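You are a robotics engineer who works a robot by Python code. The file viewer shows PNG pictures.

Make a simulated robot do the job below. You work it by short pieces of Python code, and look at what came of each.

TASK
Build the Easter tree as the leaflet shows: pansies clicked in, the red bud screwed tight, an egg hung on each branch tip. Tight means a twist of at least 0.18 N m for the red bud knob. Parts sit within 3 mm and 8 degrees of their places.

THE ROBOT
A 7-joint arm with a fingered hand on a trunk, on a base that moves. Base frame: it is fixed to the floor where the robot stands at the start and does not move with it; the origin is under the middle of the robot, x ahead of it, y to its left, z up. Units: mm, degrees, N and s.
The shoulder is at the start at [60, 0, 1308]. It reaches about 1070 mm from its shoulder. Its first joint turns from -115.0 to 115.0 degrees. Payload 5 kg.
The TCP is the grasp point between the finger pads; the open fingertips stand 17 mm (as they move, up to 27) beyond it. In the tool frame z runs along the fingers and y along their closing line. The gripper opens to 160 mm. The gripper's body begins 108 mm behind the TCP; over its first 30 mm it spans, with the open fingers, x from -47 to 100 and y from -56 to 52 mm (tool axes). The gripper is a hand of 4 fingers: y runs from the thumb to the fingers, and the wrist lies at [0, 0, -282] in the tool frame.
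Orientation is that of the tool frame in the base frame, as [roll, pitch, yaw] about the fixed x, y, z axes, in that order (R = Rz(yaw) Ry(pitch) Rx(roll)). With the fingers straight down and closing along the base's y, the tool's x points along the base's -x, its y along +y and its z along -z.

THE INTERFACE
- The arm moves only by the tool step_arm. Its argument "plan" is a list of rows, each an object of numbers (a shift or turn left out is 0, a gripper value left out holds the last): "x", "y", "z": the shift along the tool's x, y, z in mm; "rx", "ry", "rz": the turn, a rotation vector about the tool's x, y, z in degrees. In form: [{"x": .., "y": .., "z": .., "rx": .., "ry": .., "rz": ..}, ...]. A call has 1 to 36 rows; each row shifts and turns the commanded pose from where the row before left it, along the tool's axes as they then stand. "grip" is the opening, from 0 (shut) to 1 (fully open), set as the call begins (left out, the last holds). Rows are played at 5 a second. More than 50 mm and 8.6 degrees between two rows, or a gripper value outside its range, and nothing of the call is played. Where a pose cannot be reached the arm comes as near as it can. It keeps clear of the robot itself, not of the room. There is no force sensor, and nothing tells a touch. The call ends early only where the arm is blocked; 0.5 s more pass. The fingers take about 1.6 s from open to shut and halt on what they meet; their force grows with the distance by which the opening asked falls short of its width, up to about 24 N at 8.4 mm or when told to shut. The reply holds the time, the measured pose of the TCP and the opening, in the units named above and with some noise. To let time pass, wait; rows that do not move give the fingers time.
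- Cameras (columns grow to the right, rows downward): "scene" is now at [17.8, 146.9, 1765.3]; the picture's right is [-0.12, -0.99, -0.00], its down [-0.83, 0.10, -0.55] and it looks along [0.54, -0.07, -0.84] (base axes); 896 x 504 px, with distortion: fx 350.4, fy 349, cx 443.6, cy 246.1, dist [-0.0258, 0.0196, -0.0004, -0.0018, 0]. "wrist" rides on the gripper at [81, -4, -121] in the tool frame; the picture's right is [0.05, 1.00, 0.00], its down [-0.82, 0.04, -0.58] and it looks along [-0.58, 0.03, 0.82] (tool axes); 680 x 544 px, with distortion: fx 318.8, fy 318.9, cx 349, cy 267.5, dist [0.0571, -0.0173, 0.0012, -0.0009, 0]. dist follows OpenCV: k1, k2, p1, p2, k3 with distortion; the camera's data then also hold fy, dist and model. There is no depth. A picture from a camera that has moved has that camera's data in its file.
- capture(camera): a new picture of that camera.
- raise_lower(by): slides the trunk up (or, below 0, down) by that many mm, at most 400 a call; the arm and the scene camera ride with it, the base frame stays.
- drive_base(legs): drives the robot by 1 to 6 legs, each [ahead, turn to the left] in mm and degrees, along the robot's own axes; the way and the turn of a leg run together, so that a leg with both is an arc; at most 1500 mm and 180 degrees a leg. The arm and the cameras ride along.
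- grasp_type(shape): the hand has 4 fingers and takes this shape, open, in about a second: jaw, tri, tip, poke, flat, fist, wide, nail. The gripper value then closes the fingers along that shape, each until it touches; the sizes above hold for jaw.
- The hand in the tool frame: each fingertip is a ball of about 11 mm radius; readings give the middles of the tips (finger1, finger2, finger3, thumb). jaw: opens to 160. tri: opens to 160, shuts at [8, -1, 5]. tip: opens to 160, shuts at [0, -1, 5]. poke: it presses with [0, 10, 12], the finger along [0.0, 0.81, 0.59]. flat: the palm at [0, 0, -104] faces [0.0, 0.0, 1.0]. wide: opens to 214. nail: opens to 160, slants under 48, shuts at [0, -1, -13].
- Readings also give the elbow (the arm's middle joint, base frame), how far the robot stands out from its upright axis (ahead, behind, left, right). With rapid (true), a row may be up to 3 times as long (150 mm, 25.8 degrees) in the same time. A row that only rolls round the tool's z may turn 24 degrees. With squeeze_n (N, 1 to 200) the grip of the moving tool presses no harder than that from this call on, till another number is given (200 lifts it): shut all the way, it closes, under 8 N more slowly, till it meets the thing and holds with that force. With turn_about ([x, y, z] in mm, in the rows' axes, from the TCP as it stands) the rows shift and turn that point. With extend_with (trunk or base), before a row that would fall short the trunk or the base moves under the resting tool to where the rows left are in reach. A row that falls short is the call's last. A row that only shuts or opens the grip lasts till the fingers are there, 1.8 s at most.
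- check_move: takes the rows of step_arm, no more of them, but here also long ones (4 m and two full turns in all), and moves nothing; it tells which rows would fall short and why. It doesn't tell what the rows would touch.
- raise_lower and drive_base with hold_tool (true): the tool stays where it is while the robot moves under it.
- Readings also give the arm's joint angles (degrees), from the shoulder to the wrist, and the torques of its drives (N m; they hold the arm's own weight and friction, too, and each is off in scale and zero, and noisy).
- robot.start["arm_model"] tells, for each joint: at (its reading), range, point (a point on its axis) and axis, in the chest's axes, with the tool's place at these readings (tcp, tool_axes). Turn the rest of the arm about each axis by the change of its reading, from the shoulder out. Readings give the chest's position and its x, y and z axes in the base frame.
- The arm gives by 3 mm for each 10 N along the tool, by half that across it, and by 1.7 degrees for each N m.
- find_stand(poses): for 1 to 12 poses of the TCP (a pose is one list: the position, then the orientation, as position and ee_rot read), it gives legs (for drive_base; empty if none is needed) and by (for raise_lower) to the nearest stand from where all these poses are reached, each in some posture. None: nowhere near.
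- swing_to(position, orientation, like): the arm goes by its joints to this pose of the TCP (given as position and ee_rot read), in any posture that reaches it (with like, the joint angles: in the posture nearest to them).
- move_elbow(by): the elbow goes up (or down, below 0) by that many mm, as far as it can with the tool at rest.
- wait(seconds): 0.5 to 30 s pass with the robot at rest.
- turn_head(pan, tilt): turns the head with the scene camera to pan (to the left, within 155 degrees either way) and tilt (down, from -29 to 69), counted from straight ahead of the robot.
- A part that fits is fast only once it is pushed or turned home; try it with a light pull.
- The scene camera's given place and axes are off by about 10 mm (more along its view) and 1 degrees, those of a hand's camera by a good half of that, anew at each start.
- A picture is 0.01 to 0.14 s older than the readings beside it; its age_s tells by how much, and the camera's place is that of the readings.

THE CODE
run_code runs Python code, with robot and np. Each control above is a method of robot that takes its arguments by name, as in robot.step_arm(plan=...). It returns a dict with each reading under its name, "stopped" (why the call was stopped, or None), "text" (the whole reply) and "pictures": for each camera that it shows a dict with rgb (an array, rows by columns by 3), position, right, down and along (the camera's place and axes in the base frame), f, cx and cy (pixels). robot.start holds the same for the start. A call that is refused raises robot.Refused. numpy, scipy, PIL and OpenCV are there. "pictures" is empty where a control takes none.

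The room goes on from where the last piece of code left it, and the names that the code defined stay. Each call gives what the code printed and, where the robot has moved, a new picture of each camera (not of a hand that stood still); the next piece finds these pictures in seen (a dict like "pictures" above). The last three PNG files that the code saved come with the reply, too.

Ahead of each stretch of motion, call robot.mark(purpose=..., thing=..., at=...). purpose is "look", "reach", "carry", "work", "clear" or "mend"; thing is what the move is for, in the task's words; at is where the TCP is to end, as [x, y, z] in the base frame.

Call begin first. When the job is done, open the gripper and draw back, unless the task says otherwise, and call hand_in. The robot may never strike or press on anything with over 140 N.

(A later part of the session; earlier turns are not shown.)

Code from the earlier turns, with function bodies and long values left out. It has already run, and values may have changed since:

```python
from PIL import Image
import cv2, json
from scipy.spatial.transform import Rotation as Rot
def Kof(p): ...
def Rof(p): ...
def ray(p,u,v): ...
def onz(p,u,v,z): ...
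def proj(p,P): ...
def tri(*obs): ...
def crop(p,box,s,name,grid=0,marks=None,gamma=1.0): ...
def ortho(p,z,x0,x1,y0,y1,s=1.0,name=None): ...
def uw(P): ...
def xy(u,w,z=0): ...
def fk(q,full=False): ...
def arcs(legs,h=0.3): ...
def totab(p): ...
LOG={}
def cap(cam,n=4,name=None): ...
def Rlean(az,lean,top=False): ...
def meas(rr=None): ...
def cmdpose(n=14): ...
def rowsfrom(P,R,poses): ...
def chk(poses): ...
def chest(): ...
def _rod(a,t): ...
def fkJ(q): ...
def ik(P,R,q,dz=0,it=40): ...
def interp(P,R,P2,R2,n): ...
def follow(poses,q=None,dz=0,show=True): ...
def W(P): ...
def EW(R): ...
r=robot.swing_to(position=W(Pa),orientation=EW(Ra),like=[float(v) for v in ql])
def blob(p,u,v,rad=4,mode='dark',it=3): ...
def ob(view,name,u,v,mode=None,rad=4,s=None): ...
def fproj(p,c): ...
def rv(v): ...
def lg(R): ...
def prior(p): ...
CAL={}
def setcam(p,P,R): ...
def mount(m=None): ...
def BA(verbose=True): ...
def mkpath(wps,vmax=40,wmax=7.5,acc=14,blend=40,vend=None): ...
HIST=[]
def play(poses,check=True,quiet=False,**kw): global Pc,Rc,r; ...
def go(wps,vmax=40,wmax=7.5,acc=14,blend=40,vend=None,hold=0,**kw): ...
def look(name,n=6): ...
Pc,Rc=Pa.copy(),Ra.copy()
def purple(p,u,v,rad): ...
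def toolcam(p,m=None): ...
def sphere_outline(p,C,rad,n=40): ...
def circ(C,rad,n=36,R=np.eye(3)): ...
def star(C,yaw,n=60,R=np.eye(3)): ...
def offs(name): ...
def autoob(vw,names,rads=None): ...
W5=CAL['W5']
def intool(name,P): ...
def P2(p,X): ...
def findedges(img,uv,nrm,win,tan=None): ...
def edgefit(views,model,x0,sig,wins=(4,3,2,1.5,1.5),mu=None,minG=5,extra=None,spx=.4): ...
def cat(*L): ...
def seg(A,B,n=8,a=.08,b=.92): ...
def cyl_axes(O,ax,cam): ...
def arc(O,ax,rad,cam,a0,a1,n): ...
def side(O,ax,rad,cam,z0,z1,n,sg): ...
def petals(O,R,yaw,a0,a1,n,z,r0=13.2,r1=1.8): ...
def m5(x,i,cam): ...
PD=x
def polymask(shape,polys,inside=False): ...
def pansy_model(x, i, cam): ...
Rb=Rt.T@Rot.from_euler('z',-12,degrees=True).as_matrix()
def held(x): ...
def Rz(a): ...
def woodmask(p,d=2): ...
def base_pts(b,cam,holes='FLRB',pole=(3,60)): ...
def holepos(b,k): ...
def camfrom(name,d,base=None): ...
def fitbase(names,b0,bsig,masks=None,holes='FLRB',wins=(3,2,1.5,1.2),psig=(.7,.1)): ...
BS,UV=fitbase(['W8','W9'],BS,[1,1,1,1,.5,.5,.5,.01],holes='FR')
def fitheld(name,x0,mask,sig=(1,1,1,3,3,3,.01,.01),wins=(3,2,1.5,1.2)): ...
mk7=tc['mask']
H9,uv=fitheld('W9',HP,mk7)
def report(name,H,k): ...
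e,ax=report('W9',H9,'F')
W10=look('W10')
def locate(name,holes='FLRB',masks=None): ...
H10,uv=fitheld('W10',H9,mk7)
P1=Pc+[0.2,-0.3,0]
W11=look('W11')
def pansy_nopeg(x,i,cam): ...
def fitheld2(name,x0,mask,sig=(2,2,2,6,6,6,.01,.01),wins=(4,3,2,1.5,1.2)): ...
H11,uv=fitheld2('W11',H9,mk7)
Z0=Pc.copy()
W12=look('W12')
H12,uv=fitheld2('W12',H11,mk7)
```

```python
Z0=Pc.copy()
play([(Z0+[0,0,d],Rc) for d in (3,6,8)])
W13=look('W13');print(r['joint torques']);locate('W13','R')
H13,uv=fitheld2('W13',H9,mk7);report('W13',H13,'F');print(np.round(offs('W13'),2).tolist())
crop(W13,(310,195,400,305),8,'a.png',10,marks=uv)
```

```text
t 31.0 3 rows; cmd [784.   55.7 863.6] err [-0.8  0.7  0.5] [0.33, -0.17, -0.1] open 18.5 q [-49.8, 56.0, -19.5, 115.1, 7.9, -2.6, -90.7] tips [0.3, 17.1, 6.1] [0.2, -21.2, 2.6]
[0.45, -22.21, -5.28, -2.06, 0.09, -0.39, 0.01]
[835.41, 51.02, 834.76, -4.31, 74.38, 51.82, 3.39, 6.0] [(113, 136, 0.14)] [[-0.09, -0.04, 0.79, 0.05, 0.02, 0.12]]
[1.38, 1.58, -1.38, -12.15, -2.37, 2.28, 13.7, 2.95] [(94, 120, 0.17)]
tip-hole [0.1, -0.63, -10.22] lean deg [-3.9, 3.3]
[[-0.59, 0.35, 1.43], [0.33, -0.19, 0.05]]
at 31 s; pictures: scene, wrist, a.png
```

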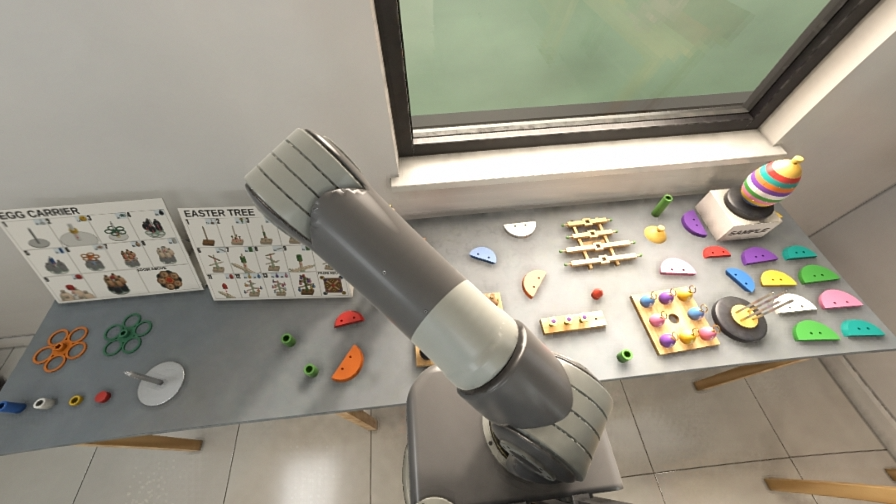

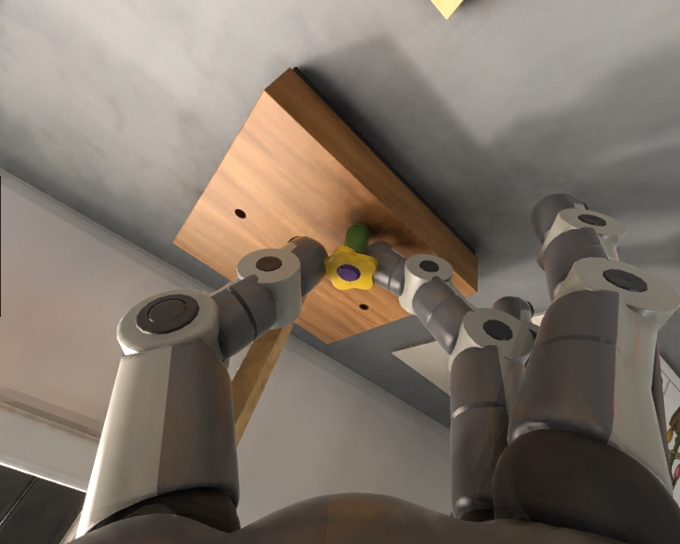

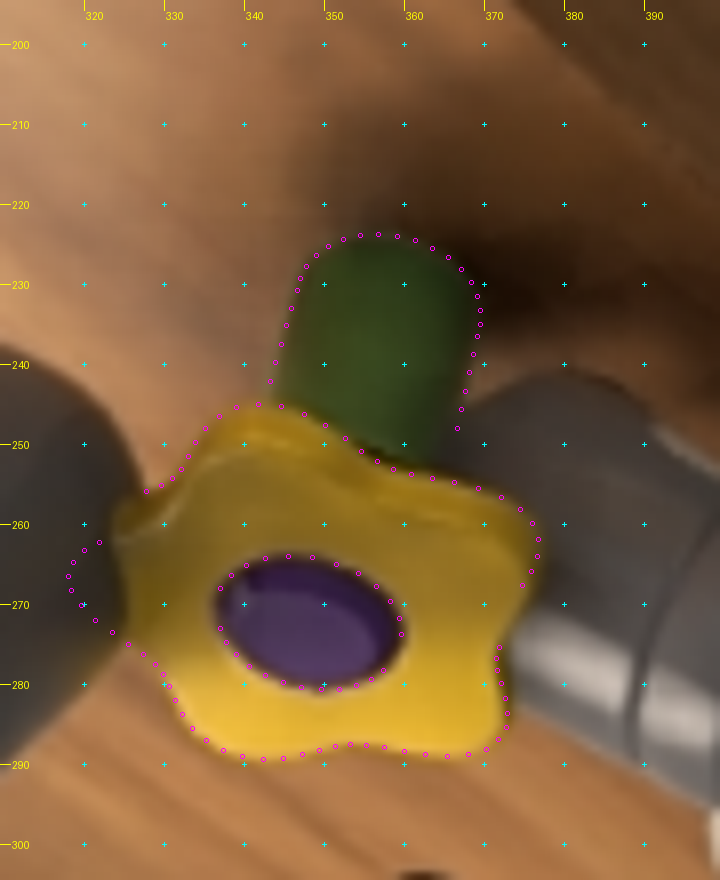

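```python
robot.mark(purpose='mend',thing='pansy',at=W(Pc+[0,0,15]))
Z0=Pc.copy()
play([(Z0+[-.02*d,.02*d,d],Rc) for d in (3,7,11,14,15)])
W14=look('W14');locate('W14','RF')
H14,uv=fitheld('W14',H13,mk7,sig=(2,2,2,8,8,8,.01,.01),wins=(7,5,4,3,2,1.5,1.2));report('W14',H14,'F');print(np.round(offs('W14'),2).tolist())
crop(W14,(310,195,400,305),8,'a.png',10,marks=uv)
```

```text
t 32.3 5 rows; cmd [783.7  56.  878.6] err [ 0.6  0.2 -0.4] [0.25, -0.23, -0.12] open 18.2 q [-50.2, 54.0, -20.1, 115.9, 7.1, -1.2, -91.1] tips [-0.2, 17.5, 5.6] [0.2, -21.2, 2.6]
[835.41, 51.02, 834.76, -4.31, 74.38, 51.82, 3.39, 6.0] [(127, 152, 0.12)] [[0.47, 0.2, 0.69, 0.02, 0.1, 0.07]]
[0.89, 1.77, -0.45, -11.79, -2.08, 2.16, 13.7, 2.95] [(106, 135, 0.21)]
tip-hole [1.58, -0.68, 3.37] lean deg [-3.8, 3.9]
[[0.65, 0.05, 0.81], [0.22, -0.14, -0.06]]
at 32 s; pictures: scene, wrist, a.png
```

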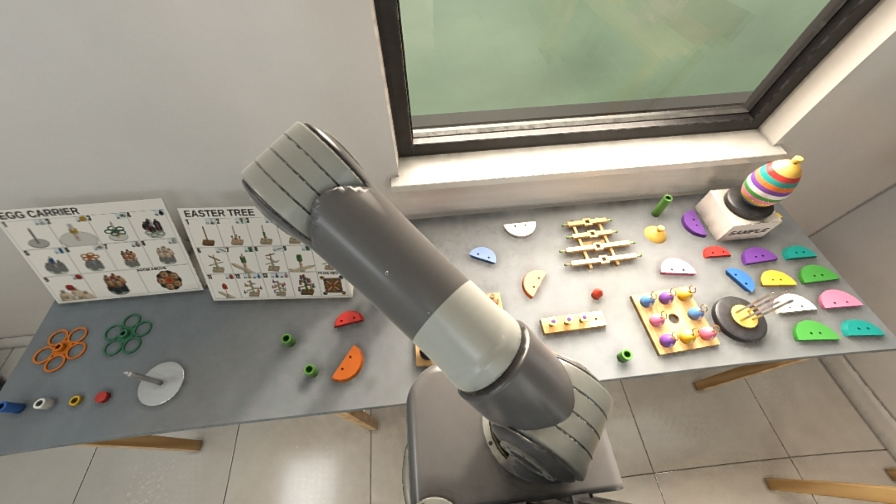

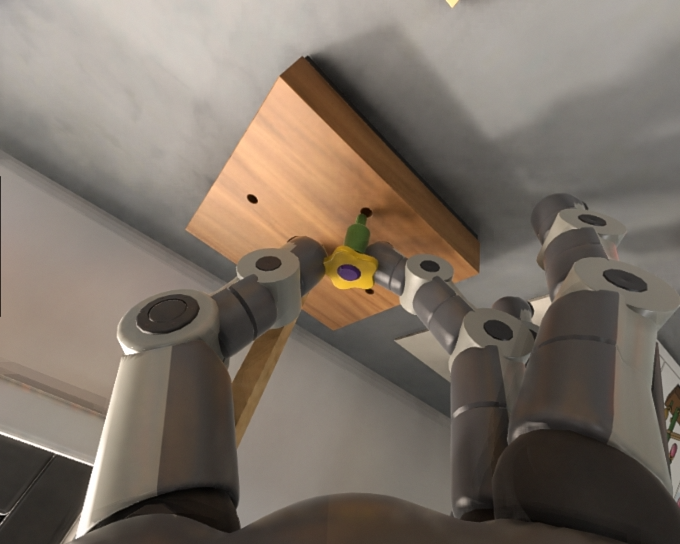

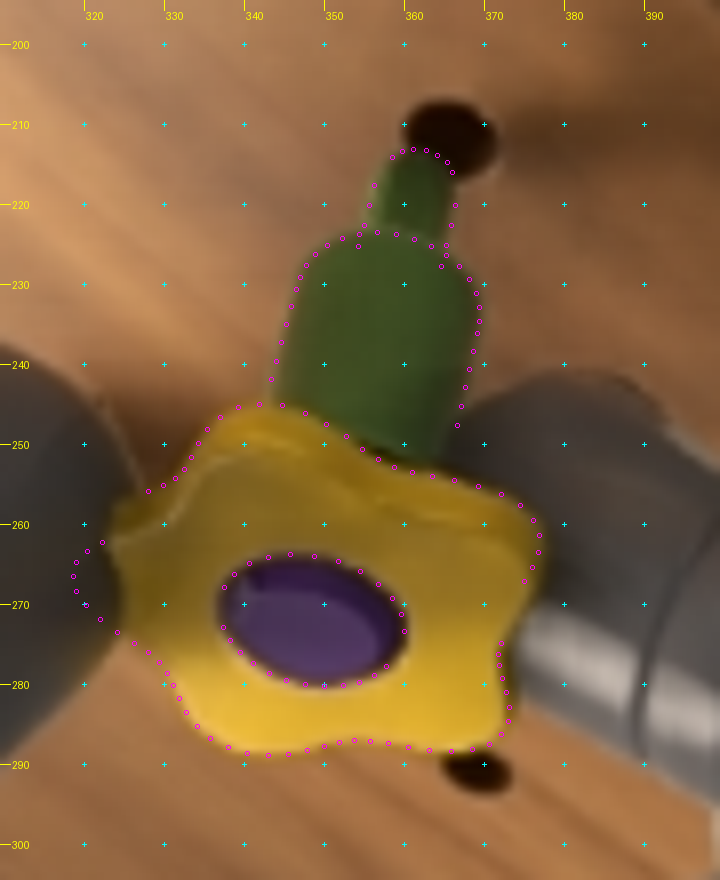

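```python
def align(name,H,k,h):
    "commanded pose that puts the peg upright with its tip h above hole k"
    t,Rh=held(H);P,R=CAL[name]['tool'];ax=(R@Rh)[:,2];v=np.cross(ax,[0,0,1]);dR=Rot.from_rotvec(v/np.linalg.norm(v)*np.arcsin(np.linalg.norm(v))).as_matrix()
    dP,dr=offs(name);Rn=dR@R;return holepos(BS,k)+[0,0,h]-Rn@t-dP,rv(-dr)@Rn
def probe(name,H,k,holes,peg=False):
    p=look(name);locate(name,holes);Hn,uv=(fitheld if peg else fitheld2)(name,H,MK);e,ax=report(name,Hn,k);print('   give',np.round(offs(name)[0],2).tolist(),'torques',r['joint torques'][:4]);return Hn,uv
MK=mk7
Pz,Rn=align('W14',H14,'F',0)
play([(Pz+[0,0,3],Rc@rv(lg(Rc.T@Rn)*.5)),(Pz+[0,0,2],Rn),(Pz+[0,0,1],Rn)])
H15,uv=probe('W15',H14,'F','R',True)
crop(LOG['W15'],(310,195,400,305),8,'a.png',10,marks=uv)
```

```text
t 33.2 3 rows; cmd [784.9  53.9 876.2] err [-2.2 -0.5  1.4] [0.12, 0.07, -0.13] open 17.7 q [-39.4, 52.0, -12.0, 115.1, 3.3, 0.6, -94.5] tips [0.6, 16.9, 5.5] [0.2, -21.2, 2.6]
[835.41, 51.02, 834.76, -4.31, 74.38, 51.82, 3.4, 6.0] [(113, 136, 0.13)] [[1.06, 0.23, 0.11, 0.06, 0.08, 0.02]]
[0.84, 1.86, -0.37, -11.28, -1.92, 2.63, 13.7, 2.94] [(106, 135, 0.22)]
tip-hole [-0.4, -0.87, 1.24] lean deg [0.1, 0.5]
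   give [0.3, -0.61, 1.12] torques [0.95, -22.57, -3.1, -2.44]
at 33 s; pictures: scene, wrist, a.png
```

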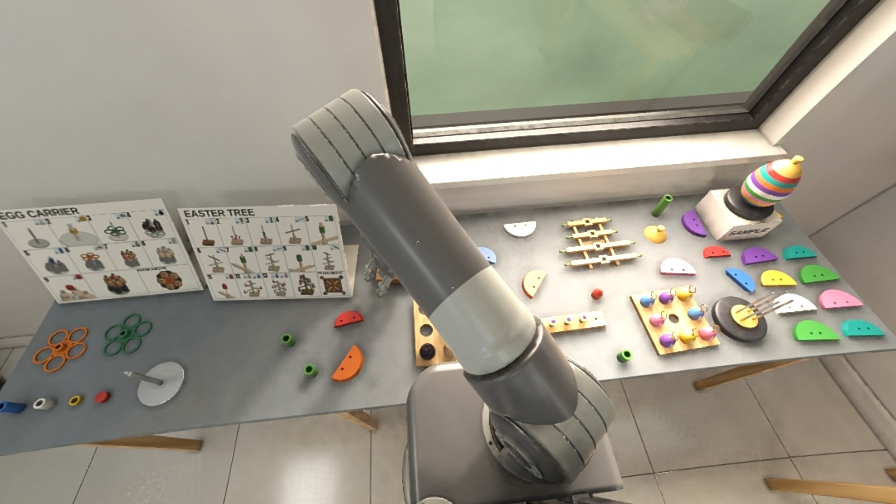

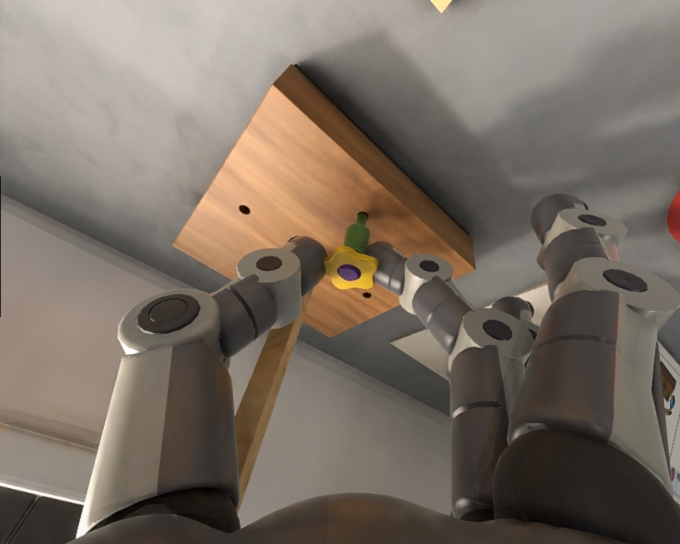

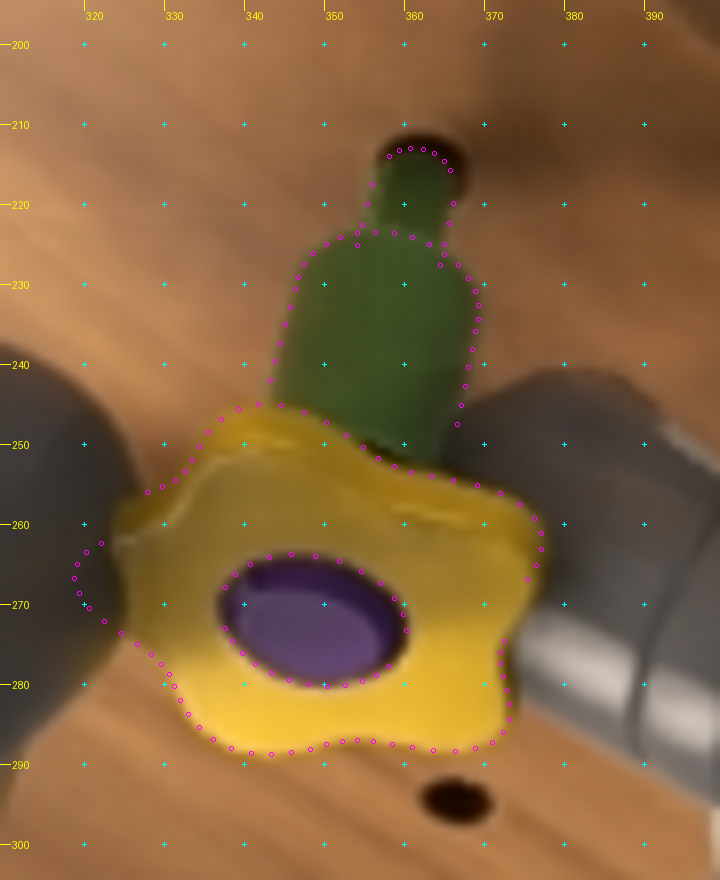

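```python
robot.mark(purpose='work',thing='pansy',at=W(Pc+[0,0,-18]))
Z0=Pc+[0.35,0.75,-1.24]   # commanded pose for tip at the hole's mouth
play([(Z0+[0,0,d],Rc) for d in (1,-1,-4,-8,-11)],quiet=True)
H16,uv=probe('W16',H15,'F','R')
play([(Z0+[0,0,-13],Rc)],quiet=True)
H17,uv=probe('W17',H16,'F','R')
play([(Z0+[0,0,-15],Rc)],quiet=True)
H18,uv=probe('W18',H17,'F','R')
crop(LOG['W18'],(310,195,400,305),8,'a.png',10,marks=uv)
```

```text
[835.41, 51.02, 834.76, -4.31, 74.38, 51.82, 3.4, 6.0] [(115, 136, 0.13)] [[0.72, 0.34, 0.09, 0.08, 0.08, 0.06]]
[1.49, 1.62, 1.39, -9.58, -4.79, -1.77, 13.7, 2.94] [(56, 120, 0.48)]
tip-hole [3.53, 1.42, -13.58] lean deg [-3.6, 1.0]
   give [1.14, 1.89, 0.24] torques [3.17, -21.96, -4.32, -2.01]
[835.41, 51.02, 834.76, -4.31, 74.38, 51.82, 3.4, 6.0] [(114, 136, 0.15)] [[1.81, 1.53, 0.59, 0.15, 0.12, 0.04]]
[2.52, 3.49, -0.72, -7.11, -0.63, -1.01, 13.7, 2.94] [(46, 120, 0.46)]
tip-hole [3.5, 0.73, -12.43] lean deg [-1.7, 4.9]
   give [4.89, 3.08, 1.83] torques [0.9, -19.3, -2.95, 1.64]
[835.41, 51.02, 834.76, -4.31, 74.38, 51.82, 3.4, 6.0] [(113, 136, 0.15)] [[2.08, 1.06, 1.34, 0.15, 0.07, 0.06]]
[4.99, 2.95, -3.96, -6.37, 3.48, 0.3, 13.7, 2.94] [(52, 120, 0.44)]
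tip-hole [-1.24, -2.86, -10.09] lean deg [1.4, 7.5]
   give [4.95, 3.16, 3.34] torques [1.87, -17.13, -2.16, 2.36]
at 36 s; pictures: scene, wrist, a.png
```

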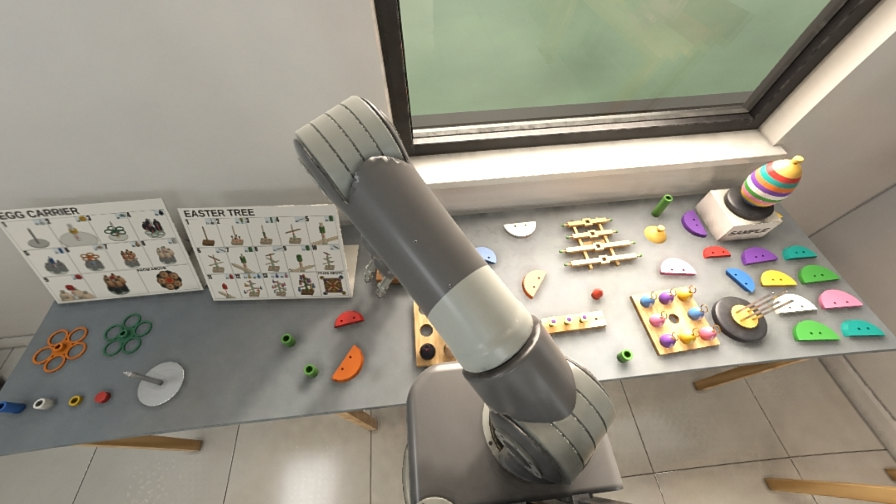

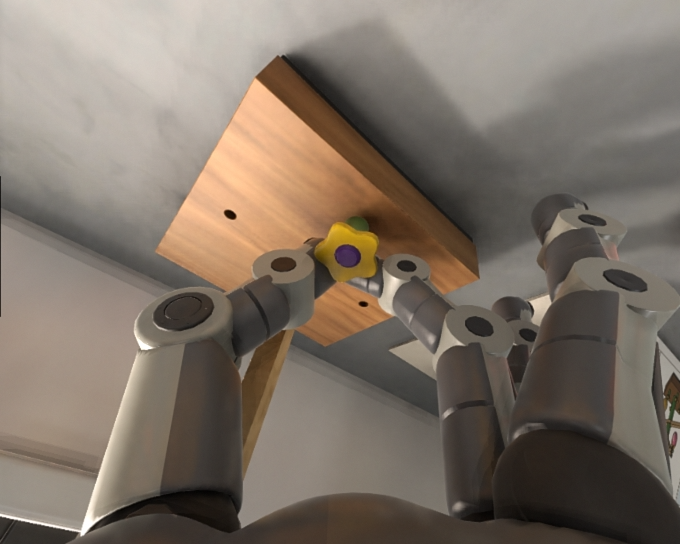

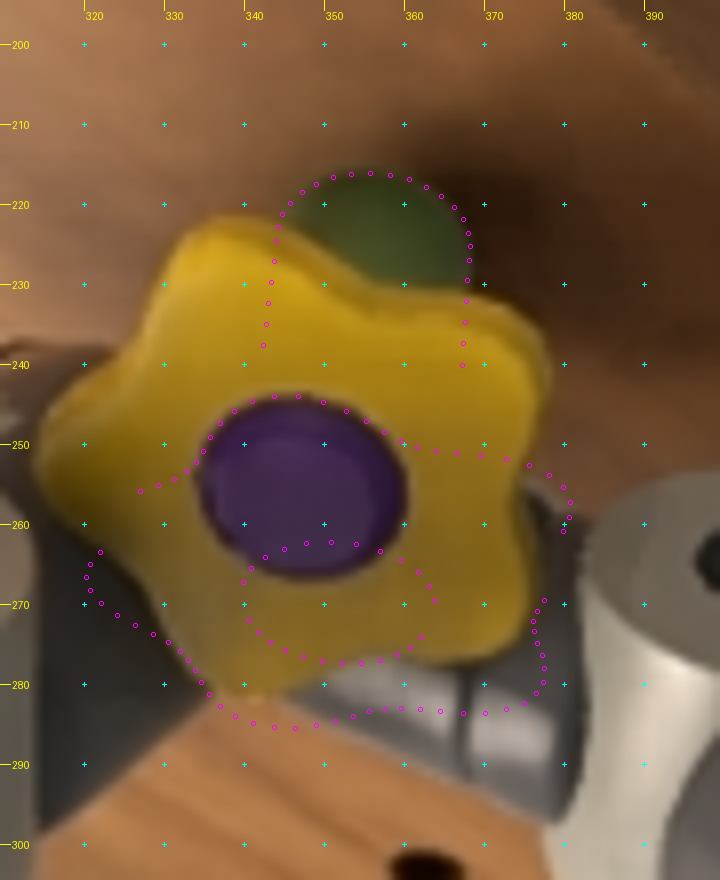

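```python
ims=[crop(LOG[n],(290,190,420,310),4,None,gamma=.7) for n in('W15','W16','W17','W18')]
o=Image.new('RGB',(1040,960))
for i,im in enumerate(ims):o.paste(im,((i%2)*520,(i//2)*480))
o.save('a.png')
for h in HIST[-4:]:print(h[2]['opening'],h[2]['fingertips'],h[2]['joint torques'],meas(h[2])[0]-h[0])
for n in('W15','W16','W17','W18'):print(proj(CAL[n],holepos(BS,'F')),intool(n,holepos(BS,'F')))
S4=cap('scene',6,'S4');crop(S4,(350,230,430,310),12,'b.png',gamma=.7)
```

```text
17.7 [[30.1, 93.3, 5.4], [0.6, 16.9, 5.5], [-30.0, 94.2, 5.7], [0.2, -21.2, 2.6]] [0.95, -22.57, -3.1, -2.44, -0.17, -0.54, -0.06] [-2.2 -0.5  1.4]
15.4 [[30.1, 93.3, 5.4], [0.1, 14.2, 4.4], [-30.0, 94.2, 5.7], [0.3, -18.5, 1.6]] [3.17, -21.96, -4.32, -2.01, -0.08, -0.12, -0.02] [ 0.4  2.9 -0.7]
8.0 [[30.1, 93.3, 5.4], [0.2, 4.5, 2.4], [-30.0, 94.2, 5.7], [0.1, -14.0, 2.2]] [0.9, -19.3, -2.95, 1.64, -0.06, 2.05, 0.06] [4.2 2.5 0.5]
7.2 [[30.1, 93.3, 5.4], [0.2, 4.5, 2.4], [-30.0, 94.2, 5.7], [0.1, -14.0, 2.2]] [1.87, -17.13, -2.16, 2.36, -0.14, 2.25, 0.0] [3.7 3.7 2.9]
[362.8 216.2] [ 9.6  9.2 40.5]
[355.7 226.6] [ 9.5  4.9 27.6]
[358.  221.8] [13.2  5.8 26.1]
[357.9 222.2] [13.2  5.7 25.6]
at 36 s; pictures: a.png, b.png
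```

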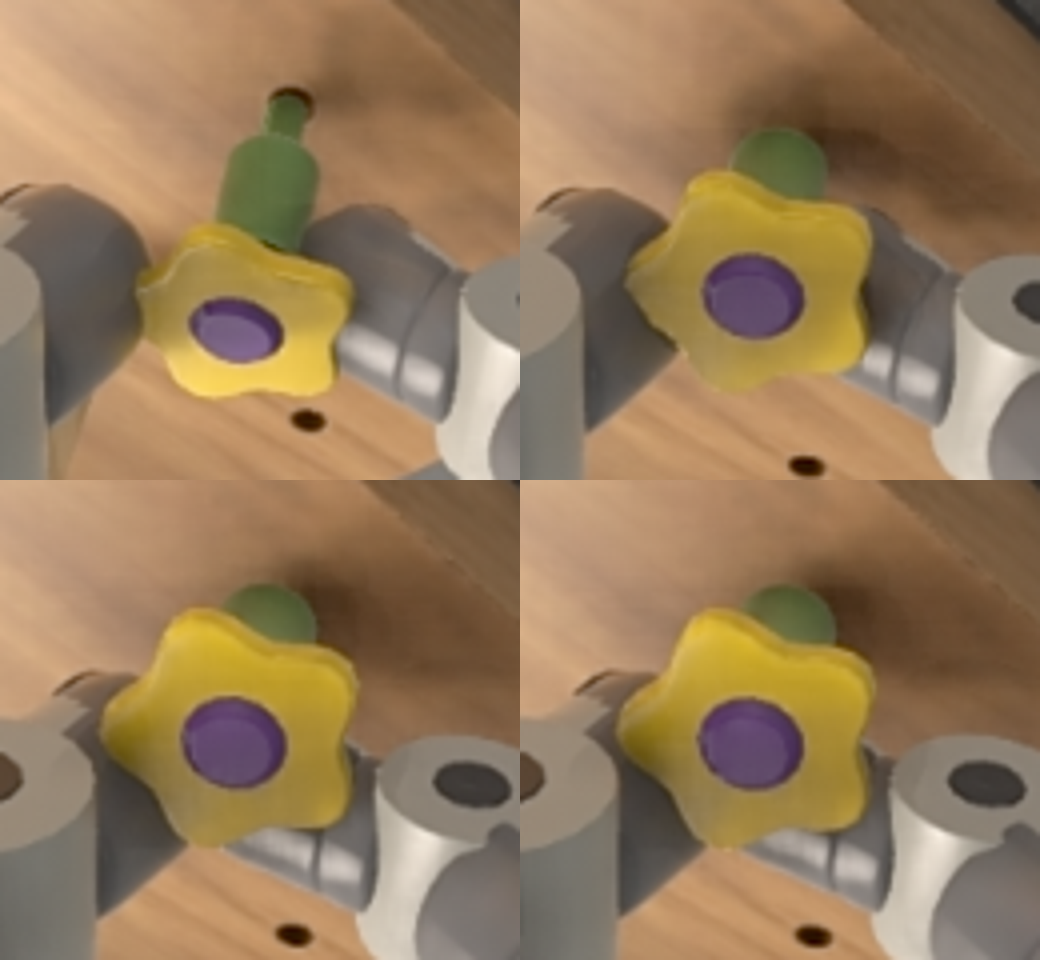

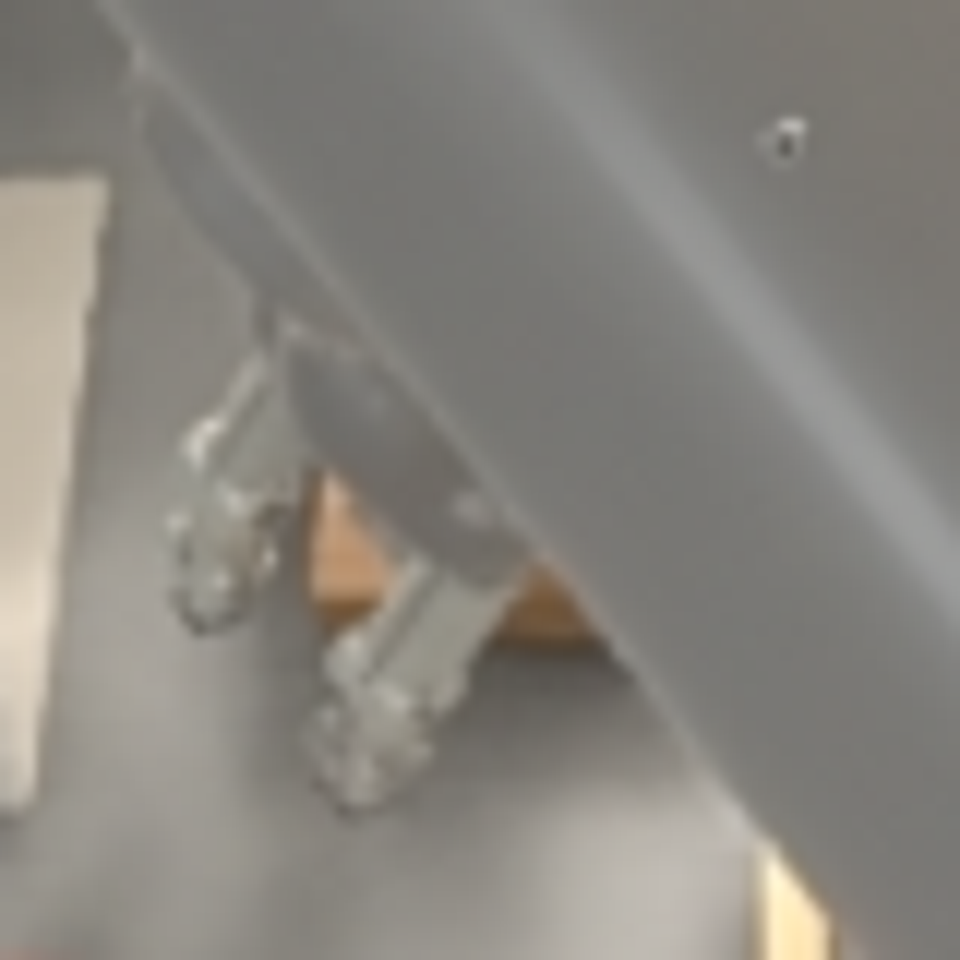

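```python
def pansy_top(x,i,cam):
    R=rv(x[3:6])@Rb;ax=R[:,2];O=x[:3]-ax*27.2;e=R.T@(cam['position']-O);a=np.degrees(np.arctan2(e[1],e[0]))
    return cat(petals(O,R,0,a+80,a+280,50,PD[3],PD[5],PD[6]),petals(O,R,0,a-70,a+70,36,PD[4],PD[5],PD[6]),arc(O,ax,PD[7],cam,-80,80,20),
      arc(O+ax*PD[3],ax,PD[8],cam,-80,80,12),arc(O+ax*PD[9],ax,PD[10],cam,110,250,12))
res={}
for n,(u,v),dd,rot in [('W16',(348.3,264),150,[-10,-22,-5]),('W17',(347,256),143,[-10,-30,-10]),('W18',(347,255.5),143,[-10,-30,-10])]:
    tc=toolcam(LOG[n]);o,d=ray(tc,u,v);best=None
    for ry in (-35,-25,25,35):
      for rz in (-20,0,20):
        x0=np.r_[o+d*dd,rot[0],ry,rz,13.7,2.95]
        x,sd,UV,st=edgefit([tc],pansy_top,x0,[6,6,6,15,15,15,.01,.01],wins=(7,5,4,3,2,1.5))
        sc=st[0][0]-60*st[0][2]
        if best is None or sc>best[0]:best=(sc,x,UV,st)
    sc,x,UV,st=best;res[n]=x;print(n,np.round(x,1).tolist(),st);report(n,x,'F')
    t,Rh=held(x);P,R=CAL[n]['tool'];print('  shoulder',P+R@(t+14*Rh[:,2])-holepos(BS,'F'),'head',P+R@x[:3]-holepos(BS,'F'),'axis tool',np.round(Rh[:,2],2).tolist())
crop(LOG['W18'],(300,200,400,300),10,'a.png',10,marks=UV[0],gamma=.7)
```

```text
W16 [9.9, 0.9, -6.9, -10.4, -15.0, -5.3, 13.7, 3.0] [(128, 130, 0.45)]
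tip-hole [0.6, 0.61, -6.47] lean deg [-11.5, -5.2]
  shoulder [-2.2 -0.7  7.2] head [-7.6 -3.1 33.7] axis tool [-0.01, -0.13, -0.99]
W17 [15.9, 0.6, -9.2, -11.6, -17.7, -3.5, 13.7, 3.0] [(128, 130, 0.27)]
tip-hole [0.2, 0.23, -5.49] lean deg [-12.9, -8.1]
  shoulder [-3.  -1.8  8. ] head [-9.1 -5.6 34.2] axis tool [0.04, -0.15, -0.99]
W18 [15.9, 0.2, -9.5, -12.0, -17.9, -3.1, 13.7, 3.0] [(129, 130, 0.27)]
tip-hole [0.3, 0.41, -5.69] lean deg [-12.8, -8.6]
  shoulder [-2.8 -1.7  7.8] head [-8.9 -5.8 34. ] axis tool [0.04, -0.16, -0.99]
at 36 s; pictures: a.png
```

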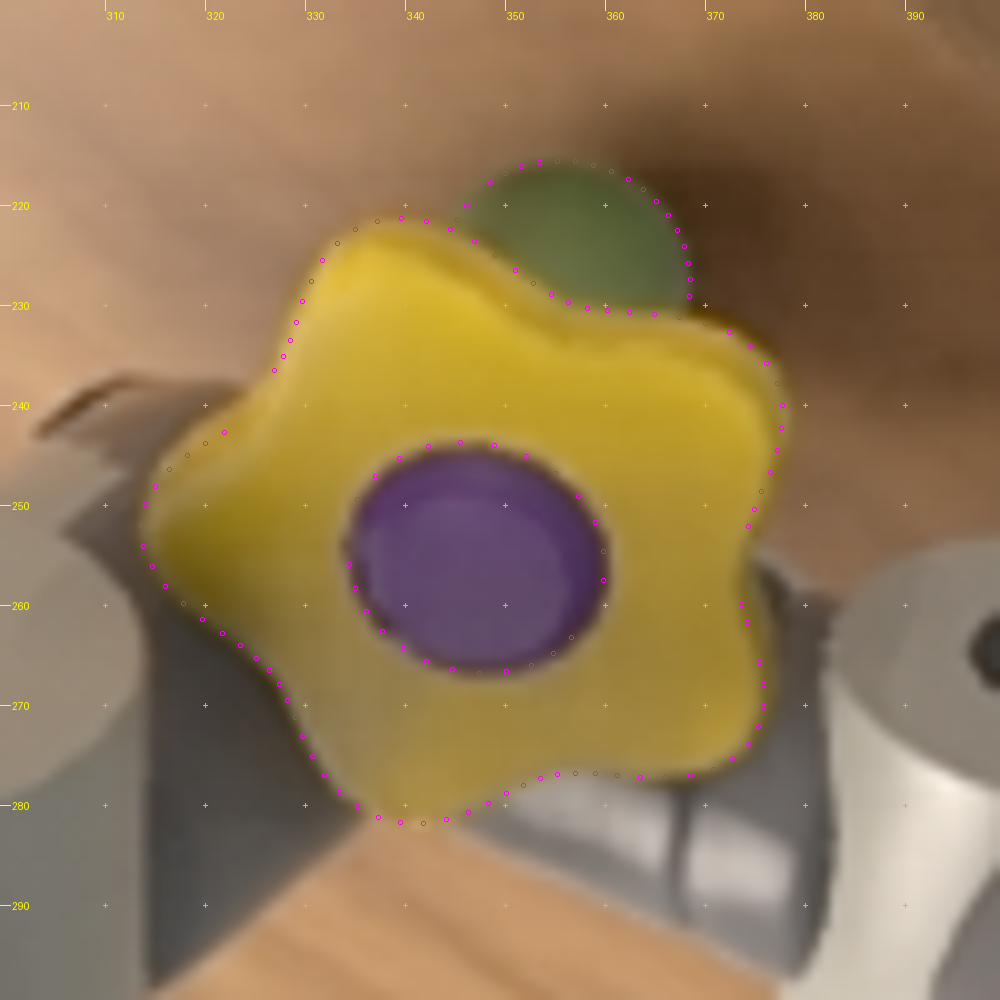

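```python
tc=toolcam(W5)
def atx(u,v,x):
    o,d=ray(tc,u,v);return o+d*(x-o[0])/d[0]
print('open42 thumb DIP',atx(243,262,14),'PIP',atx(141,317,16),'finger DIP',atx(457.6,269,12),'PIP',atx(526,337,12))
print('shut thumb DIP',atx(283,264,14),'PIP',atx(184,311,16),'finger DIP',atx(406,265,12),'PIP',atx(479,326,12))
print('open160 thumb DIP',atx(133,258,14),'PIP',atx(122,325,16),'f1 DIP',atx(582,218,42),'PIP',atx(618,278,42))
print('spare f1 DIP',atx(665,237,42),'PIP',atx(655,291,42),'spare squeezed',atx(593,220,42),atx(621,279,42))
```

```text
open42 thumb DIP [ 14.  -42.8 -16.9] PIP [ 16.  -64.2 -52. ] finger DIP [ 12.   49.  -11.6] PIP [ 12.   61.3 -50.1]
shut thumb DIP [ 14.  -26.5 -17. ] PIP [ 16.  -52.7 -48.7] finger DIP [ 12.   26.4 -10.4] PIP [ 12.   46.8 -46. ]
open160 thumb DIP [ 14.  -85.4 -17.7] PIP [ 16.  -67.8 -55.6] f1 DIP [ 42.   84.8 -18.2] PIP [ 42.   72.2 -55.4]
spare f1 DIP [ 42.  105.3 -30.1] PIP [ 42.   78.2 -60.4] spare squeezed [ 42.   88.  -19.5] [ 42.   72.8 -55.8]
at 36 s; pictures: none, as the robot has not moved
```

```python
def chain(pts,rads,n=4):
    o=[]
    for i in range(len(pts)-1):
        for s in np.linspace(0,1,n+1): o.append(list(np.array(pts[i])*(1-s)+np.array(pts[i+1])*s)+[rads[i]*(1-s)+rads[i+1]*s])
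    return o
def hand(g,shape='tip',sq=False):
    I=lambda a,b,c:float(np.interp(g,[0,41,160],[a,b,c]))
    th_=chain([(0,-13-g/2,4),(0,I(-26.5,-43,-85),-17),(0,I(-53,-64,-68),-52),(0,-40,-112)],[13,17,20,19])
    f=lambda x:chain([(x,11+g/2,6),(x,I(27,48,85),-12),(x,I(47,61,72),-50),(x,40,-112)],[11,14.5,16,15])
    sp=lambda x:chain([(x,94,5),(x,88,-19),(x,73,-56),(x,40,-112)] if sq else [(x,124,-14),(x,105,-30),(x,78,-60),(x,40,-112)],[11,14.5,16,15])
    body=[[x,y,z,14] for x in np.linspace(-35,36,6) for y in np.linspace(-42,42,6) for z in(-119,-137,-155)]+[[0,0,z,48] for z in range(-170,-341,-20)]
    camb=[[x,y,z,10] for x in(60,76,92) for y in(-20,-4,12) for z in(-116,-135)]
    d=dict(thumb=th_,finger=f(0),f1=f(30) if shape in('jaw','tri') else sp(30),f3=f(-30) if shape=='jaw' else sp(-30),body=body,cam=camb)
    return {k:np.array(v,float) for k,v in d.items()}
def dseg(X,A,B):
    A=np.array(A,float);d=np.array(B,float)-A;t=np.clip((X-A)@d/max(d@d,1e-9),0,1);return np.linalg.norm(X-A-t[:,None]*d,axis=1)
def dbox(X,c,h,yaw=0):
    q=np.abs((X-np.array(c,float))@Rz(yaw))-np.array(h,float);return np.linalg.norm(np.maximum(q,0),axis=1)+np.minimum(q.max(1),0)
ENV={'table':lambda X:X[:,2]-799.6,'pole':lambda X:dseg(X,BS[:3],BS[:3]+[0,0,260])-8,'base':lambda X:dbox(X,BS[:3]-[0,0,20],[74.4,74.4,20],BS[3]),
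 'sill':lambda X:dbox(X,[1095,-445,968],[100,505,18]),'wall':lambda X:np.where((X[:,2]<960)|(X[:,1]>25),1030-X[:,0],1100-X[:,0])}
def clear(P,R,g,shape='tip',sq=False,lim=30,skip=()):
    out={}
    for k,S in hand(g,shape,sq).items():
        X=np.array(P,float)+S[:,:3]@R.T
        for e,f in ENV.items():
            if e in skip: continue
            d=(f(X)-S[:,3]).min()
            if d<lim: out[k+'-'+e]=round(float(d),1)
    return out
dv=np.array([np.cos(np.radians(36)),np.sin(np.radians(36)),0])
print(clear(Pc,Rc,0,sq=True));print(clear(Pc+9*dv,Rc,0,sq=True));print(clear(Pc,Rc,38))
robot.mark(purpose='mend',thing='pansy',at=W(Pc+9*dv+[0,0,2]))
Z0=Pc.copy()
play([(Z0+dv*d+[0,0,d*.25],Rc) for d in (2,4.5,7,9)])
def probe2(name,H,k,holes,mask=None):
    p=look(name);locate(name,holes);tc=toolcam(LOG[name])
    if mask is not None: tc['mask']=mask
    x,sd,UV,st=edgefit([tc],pansy_top,H,[4,4,4,10,10,10,.01,.01],wins=(7,5,4,3,2,1.5));print(np.round(x,1).tolist(),st);report(name,x,k);print('   give',np.round(offs(name)[0],2).tolist(),'torques',r['joint torques'][:6]);return x,UV[0]
H19,uv=probe2('W19',res['W18'],'F','R')
crop(LOG['W19'],(300,190,400,300),8,'a.png',10,marks=uv,gamma=.7)
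```

```text
{'thumb-pole': 19.3, 'thumb-base': 10.6, 'finger-base': 6.6, 'f1-table': 22.1, 'f3-base': 11.6, 'body-pole': 11.9}
{'thumb-pole': 10.6, 'thumb-base': 10.6, 'finger-base': 6.6, 'f1-table': 22.1, 'f3-base': 15.0, 'body-pole': 3.6}
{'thumb-pole': 18.1, 'thumb-base': 13.8, 'finger-base': 3.4, 'body-pole': 11.9}
t 37.2 4 rows; cmd [792.5  59.9 862.2] err [-0.7  0.5 -0. ] [0.18, -0.01, -0.23] open 3.7 q [-39.1, 54.5, -11.6, 112.4, 3.0, 0.8, -93.9] tips [-0.2, 5.8, 4.7] [0.4, -14.0, 3.9]
[835.41, 51.02, 834.76, -4.31, 74.38, 51.82, 3.4, 6.0] [(114, 136, 0.15)] [[0.29, -0.17, 0.64, 0.07, 0.14, 0.09]]
[17.5, 0.2, -10.5, -12.1, -15.7, -3.9, 13.7, 3.0] [(129, 130, 0.29)]
tip-hole [0.06, 0.28, -5.74] lean deg [-10.8, -7.0]
   give [0.45, -0.18, 0.79] torques [-0.03, -23.33, -3.36, -2.29, 0.05, -0.55]
at 37 s; pictures: scene, wrist, a.png
```

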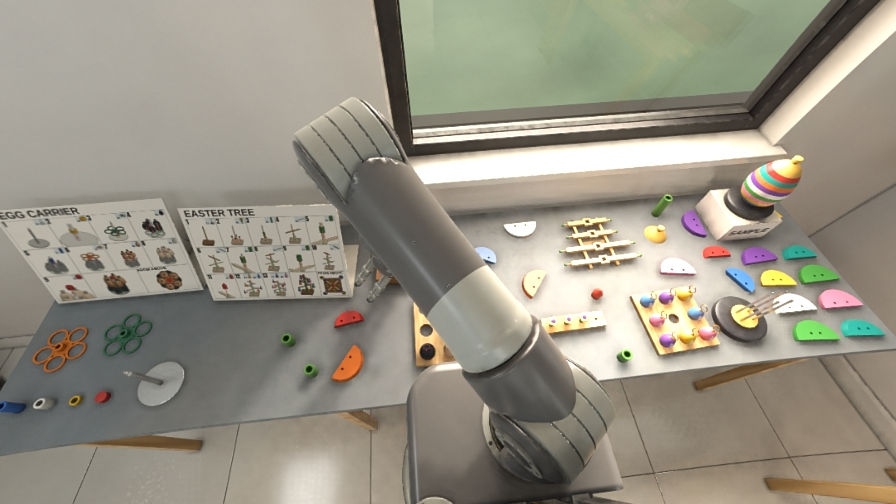

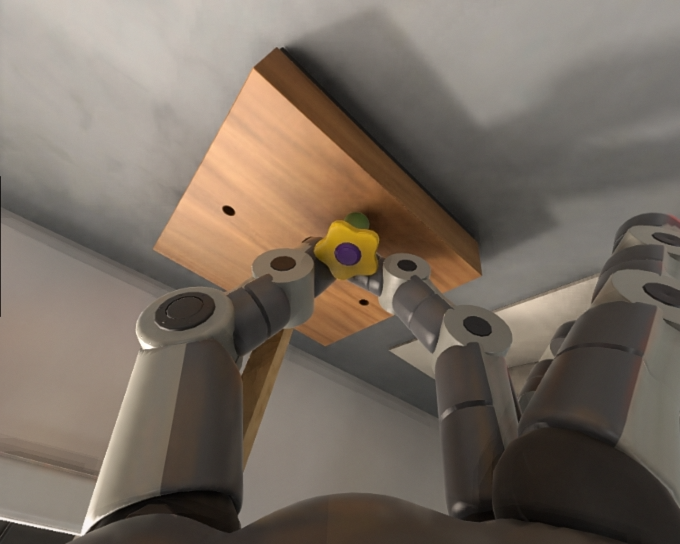

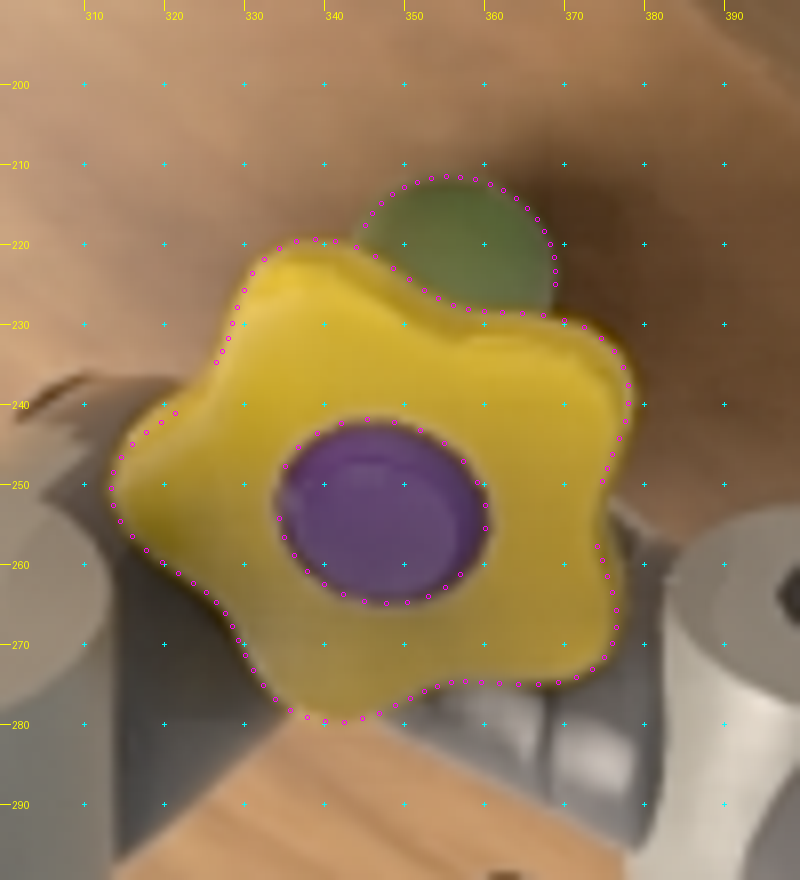

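```python
P,R=CAL['W19']['tool'];t,Rh=held(H19);axw=(R@Rh)[:,2];dome=P+R@H19[:3]+axw*2.6;print(dome,axw)
Fb=np.array([0,10.5,6.])
Z0=Pc.copy()
Pabove=dome+axw*11+[0,0,7]-Rc@Fb-offs('W19')[0];print(Pabove-Z0,clear(Pabove,Rc,0))
robot.mark(purpose='mend',thing='pansy',at=W(Pabove))
Pm=np.r_[Z0[:2]-5*dv[:2],Pabove[2]-4]
play([(Z0,Rc),(Z0,Rc)]+[(Z0+(Pm-Z0)*s,Rc) for s in (.15,.45,.8,1)],grip=32/160)
W20=look('W20');locate('W20','R')
crop(W20,(280,160,420,300),7,'a.png',10,gamma=.7,marks=proj(CAL['W20'],dome))
```

```text
[775.5  49.9 871.7] [-0.2 -0.1  1. ]
[-15.5 -19.8  33.9] {'body-pole': 25.2}
t 39.2 6 rows; cmd [788.5  57.  892.2] err [-0.7  0.1  0.4] [0.1, -0.07, -0.16] open 32.5 q [-39.4, 50.0, -12.2, 115.2, 1.8, 2.6, -94.3] tips [0.1, 27.1, 6.2] [-0.1, -27.5, 4.0]
[835.41, 51.02, 834.76, -4.31, 74.38, 51.82, 3.4, 6.0] [(111, 136, 0.12)] [[0.63, -0.3, -0.21, 0.05, 0.15, 0.05]]
at 39 s; pictures: scene, wrist, a.png
```

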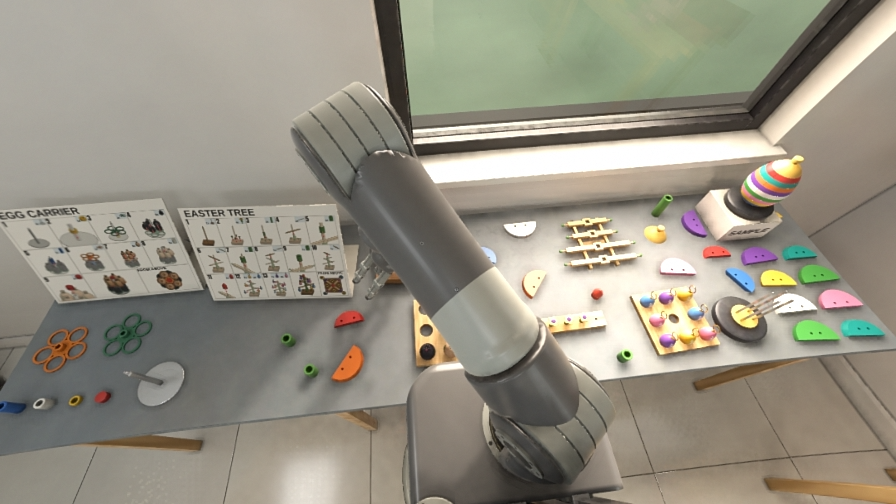

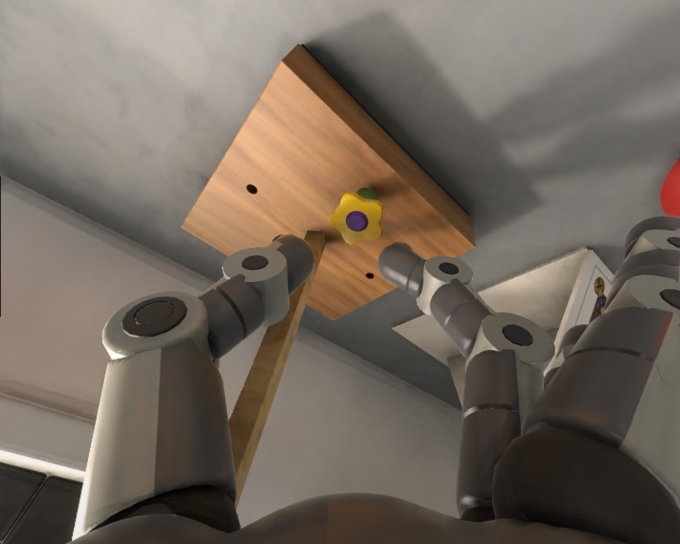

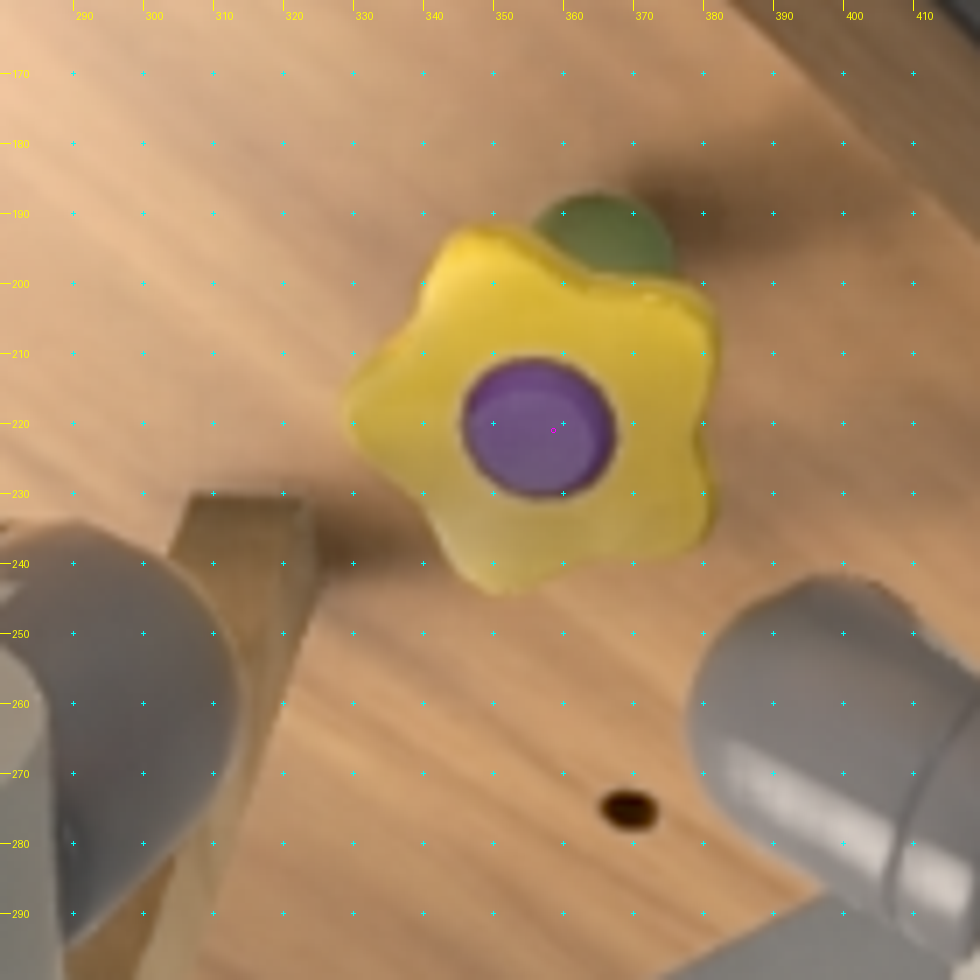

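```python
def wp_model(hp):
    def m(x,i,cam):
        R=rv([x[3],x[4],0])@Rz(x[5]);ax=R[:,2];O=hp+x[:3]+ax*14;e=R.T@(cam['position']-O);a=np.degrees(np.arctan2(e[1],e[0]))
        return cat(petals(O,R,0,a+80,a+280,50,PD[3],PD[5],PD[6]),petals(O,R,0,a-70,a+70,36,PD[4],PD[5],PD[6]),arc(O,ax,PD[7],cam,-80,80,20),
          arc(O+ax*PD[3],ax,PD[8],cam,-80,80,12),arc(O+ax*PD[9],ax,PD[10],cam,110,250,12))
    return m
def colmask(p,d=2):
    a=np.asarray(p['rgb'],np.float32);s=a.sum(2)/3+5
    m=((a[...,1]-a[...,2])/s>.6)&(a[...,1]>.7*a[...,0])|((a[...,1]-a[...,0])/s>.08)|((a[...,2]-a[...,1])/s>.15)
    return cv2.dilate(m.astype(np.uint8),np.ones((2*d+1,2*d+1),np.uint8)).astype(bool)
def wfit(name,k,x0,sig=(.3,.3,4,8,8,15),wins=(6,4,3,2,1.5),mask=None,hp=None):
    c=dict(CAL[name]);c['mask']=colmask(c) if mask is None else mask&colmask(c);hp=holepos(BS,k) if hp is None else hp
    x,sd,UV,st=edgefit([c],wp_model(hp),x0,sig,wins=wins,mu=np.r_[0,0,x0[2:]]);print('pansy tip',np.round(x[:3],2).tolist(),'tilt',np.round(x[3:],1).tolist(),st)
    ax=(rv([x[3],x[4],0]))[:,2];return x,UV[0],hp+x[:3]+ax*(14+29.8),ax
yaw0=np.degrees(np.arctan2((R@Rh)[1,0],(R@Rh)[0,0]))
X20,uv,dome,axw=wfit('W20','F',np.array([0,0,-5.7,7,-10.8,yaw0]))
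off=offs('W20')[0];Pt_=dome+axw*11-Rc@Fb-off
Z0=Pc.copy()
go([(np.r_[Z0[:2],Pt_[2]+9],Rc),(Pt_+[0,0,9],Rc),(Pt_+[0,0,2],Rc)],vmax=8,acc=4,blend=4,grip=0,squeeze_n=16)
W21=look('W21');locate('W21','R')
P,R=CAL['W21']['tool'];print(P+R@np.array(r['fingertips'][1])-dome-axw*11)
crop(W21,(280,180,420,320),7,'a.png',10,gamma=.7,marks=proj(CAL['W21'],dome))
```

```text
pansy tip [-0.15, 0.28, -6.34] tilt [7.8, -8.5, -49.6] [(116, 130, 0.32)]
t 41.1 7 rows; cmd [779.2  40.1 891.4] err [-1.1  0.   1.2] [0.1, -0.07, -0.16] open 0.1 q [-38.1, 49.0, -11.9, 118.1, 1.4, 0.2, -94.1] tips [-0.5, 8.1, 6.6] [0.0, -12.2, 4.0]
[835.41, 51.02, 834.76, -4.31, 74.38, 51.82, 3.39, 6.0] [(110, 136, 0.1)] [[0.3, -0.03, 0.85, 0.09, 0.13, 0.01]]
[ 1.4 -1.1  3.5]
at 41 s; pictures: scene, wrist, a.png
```

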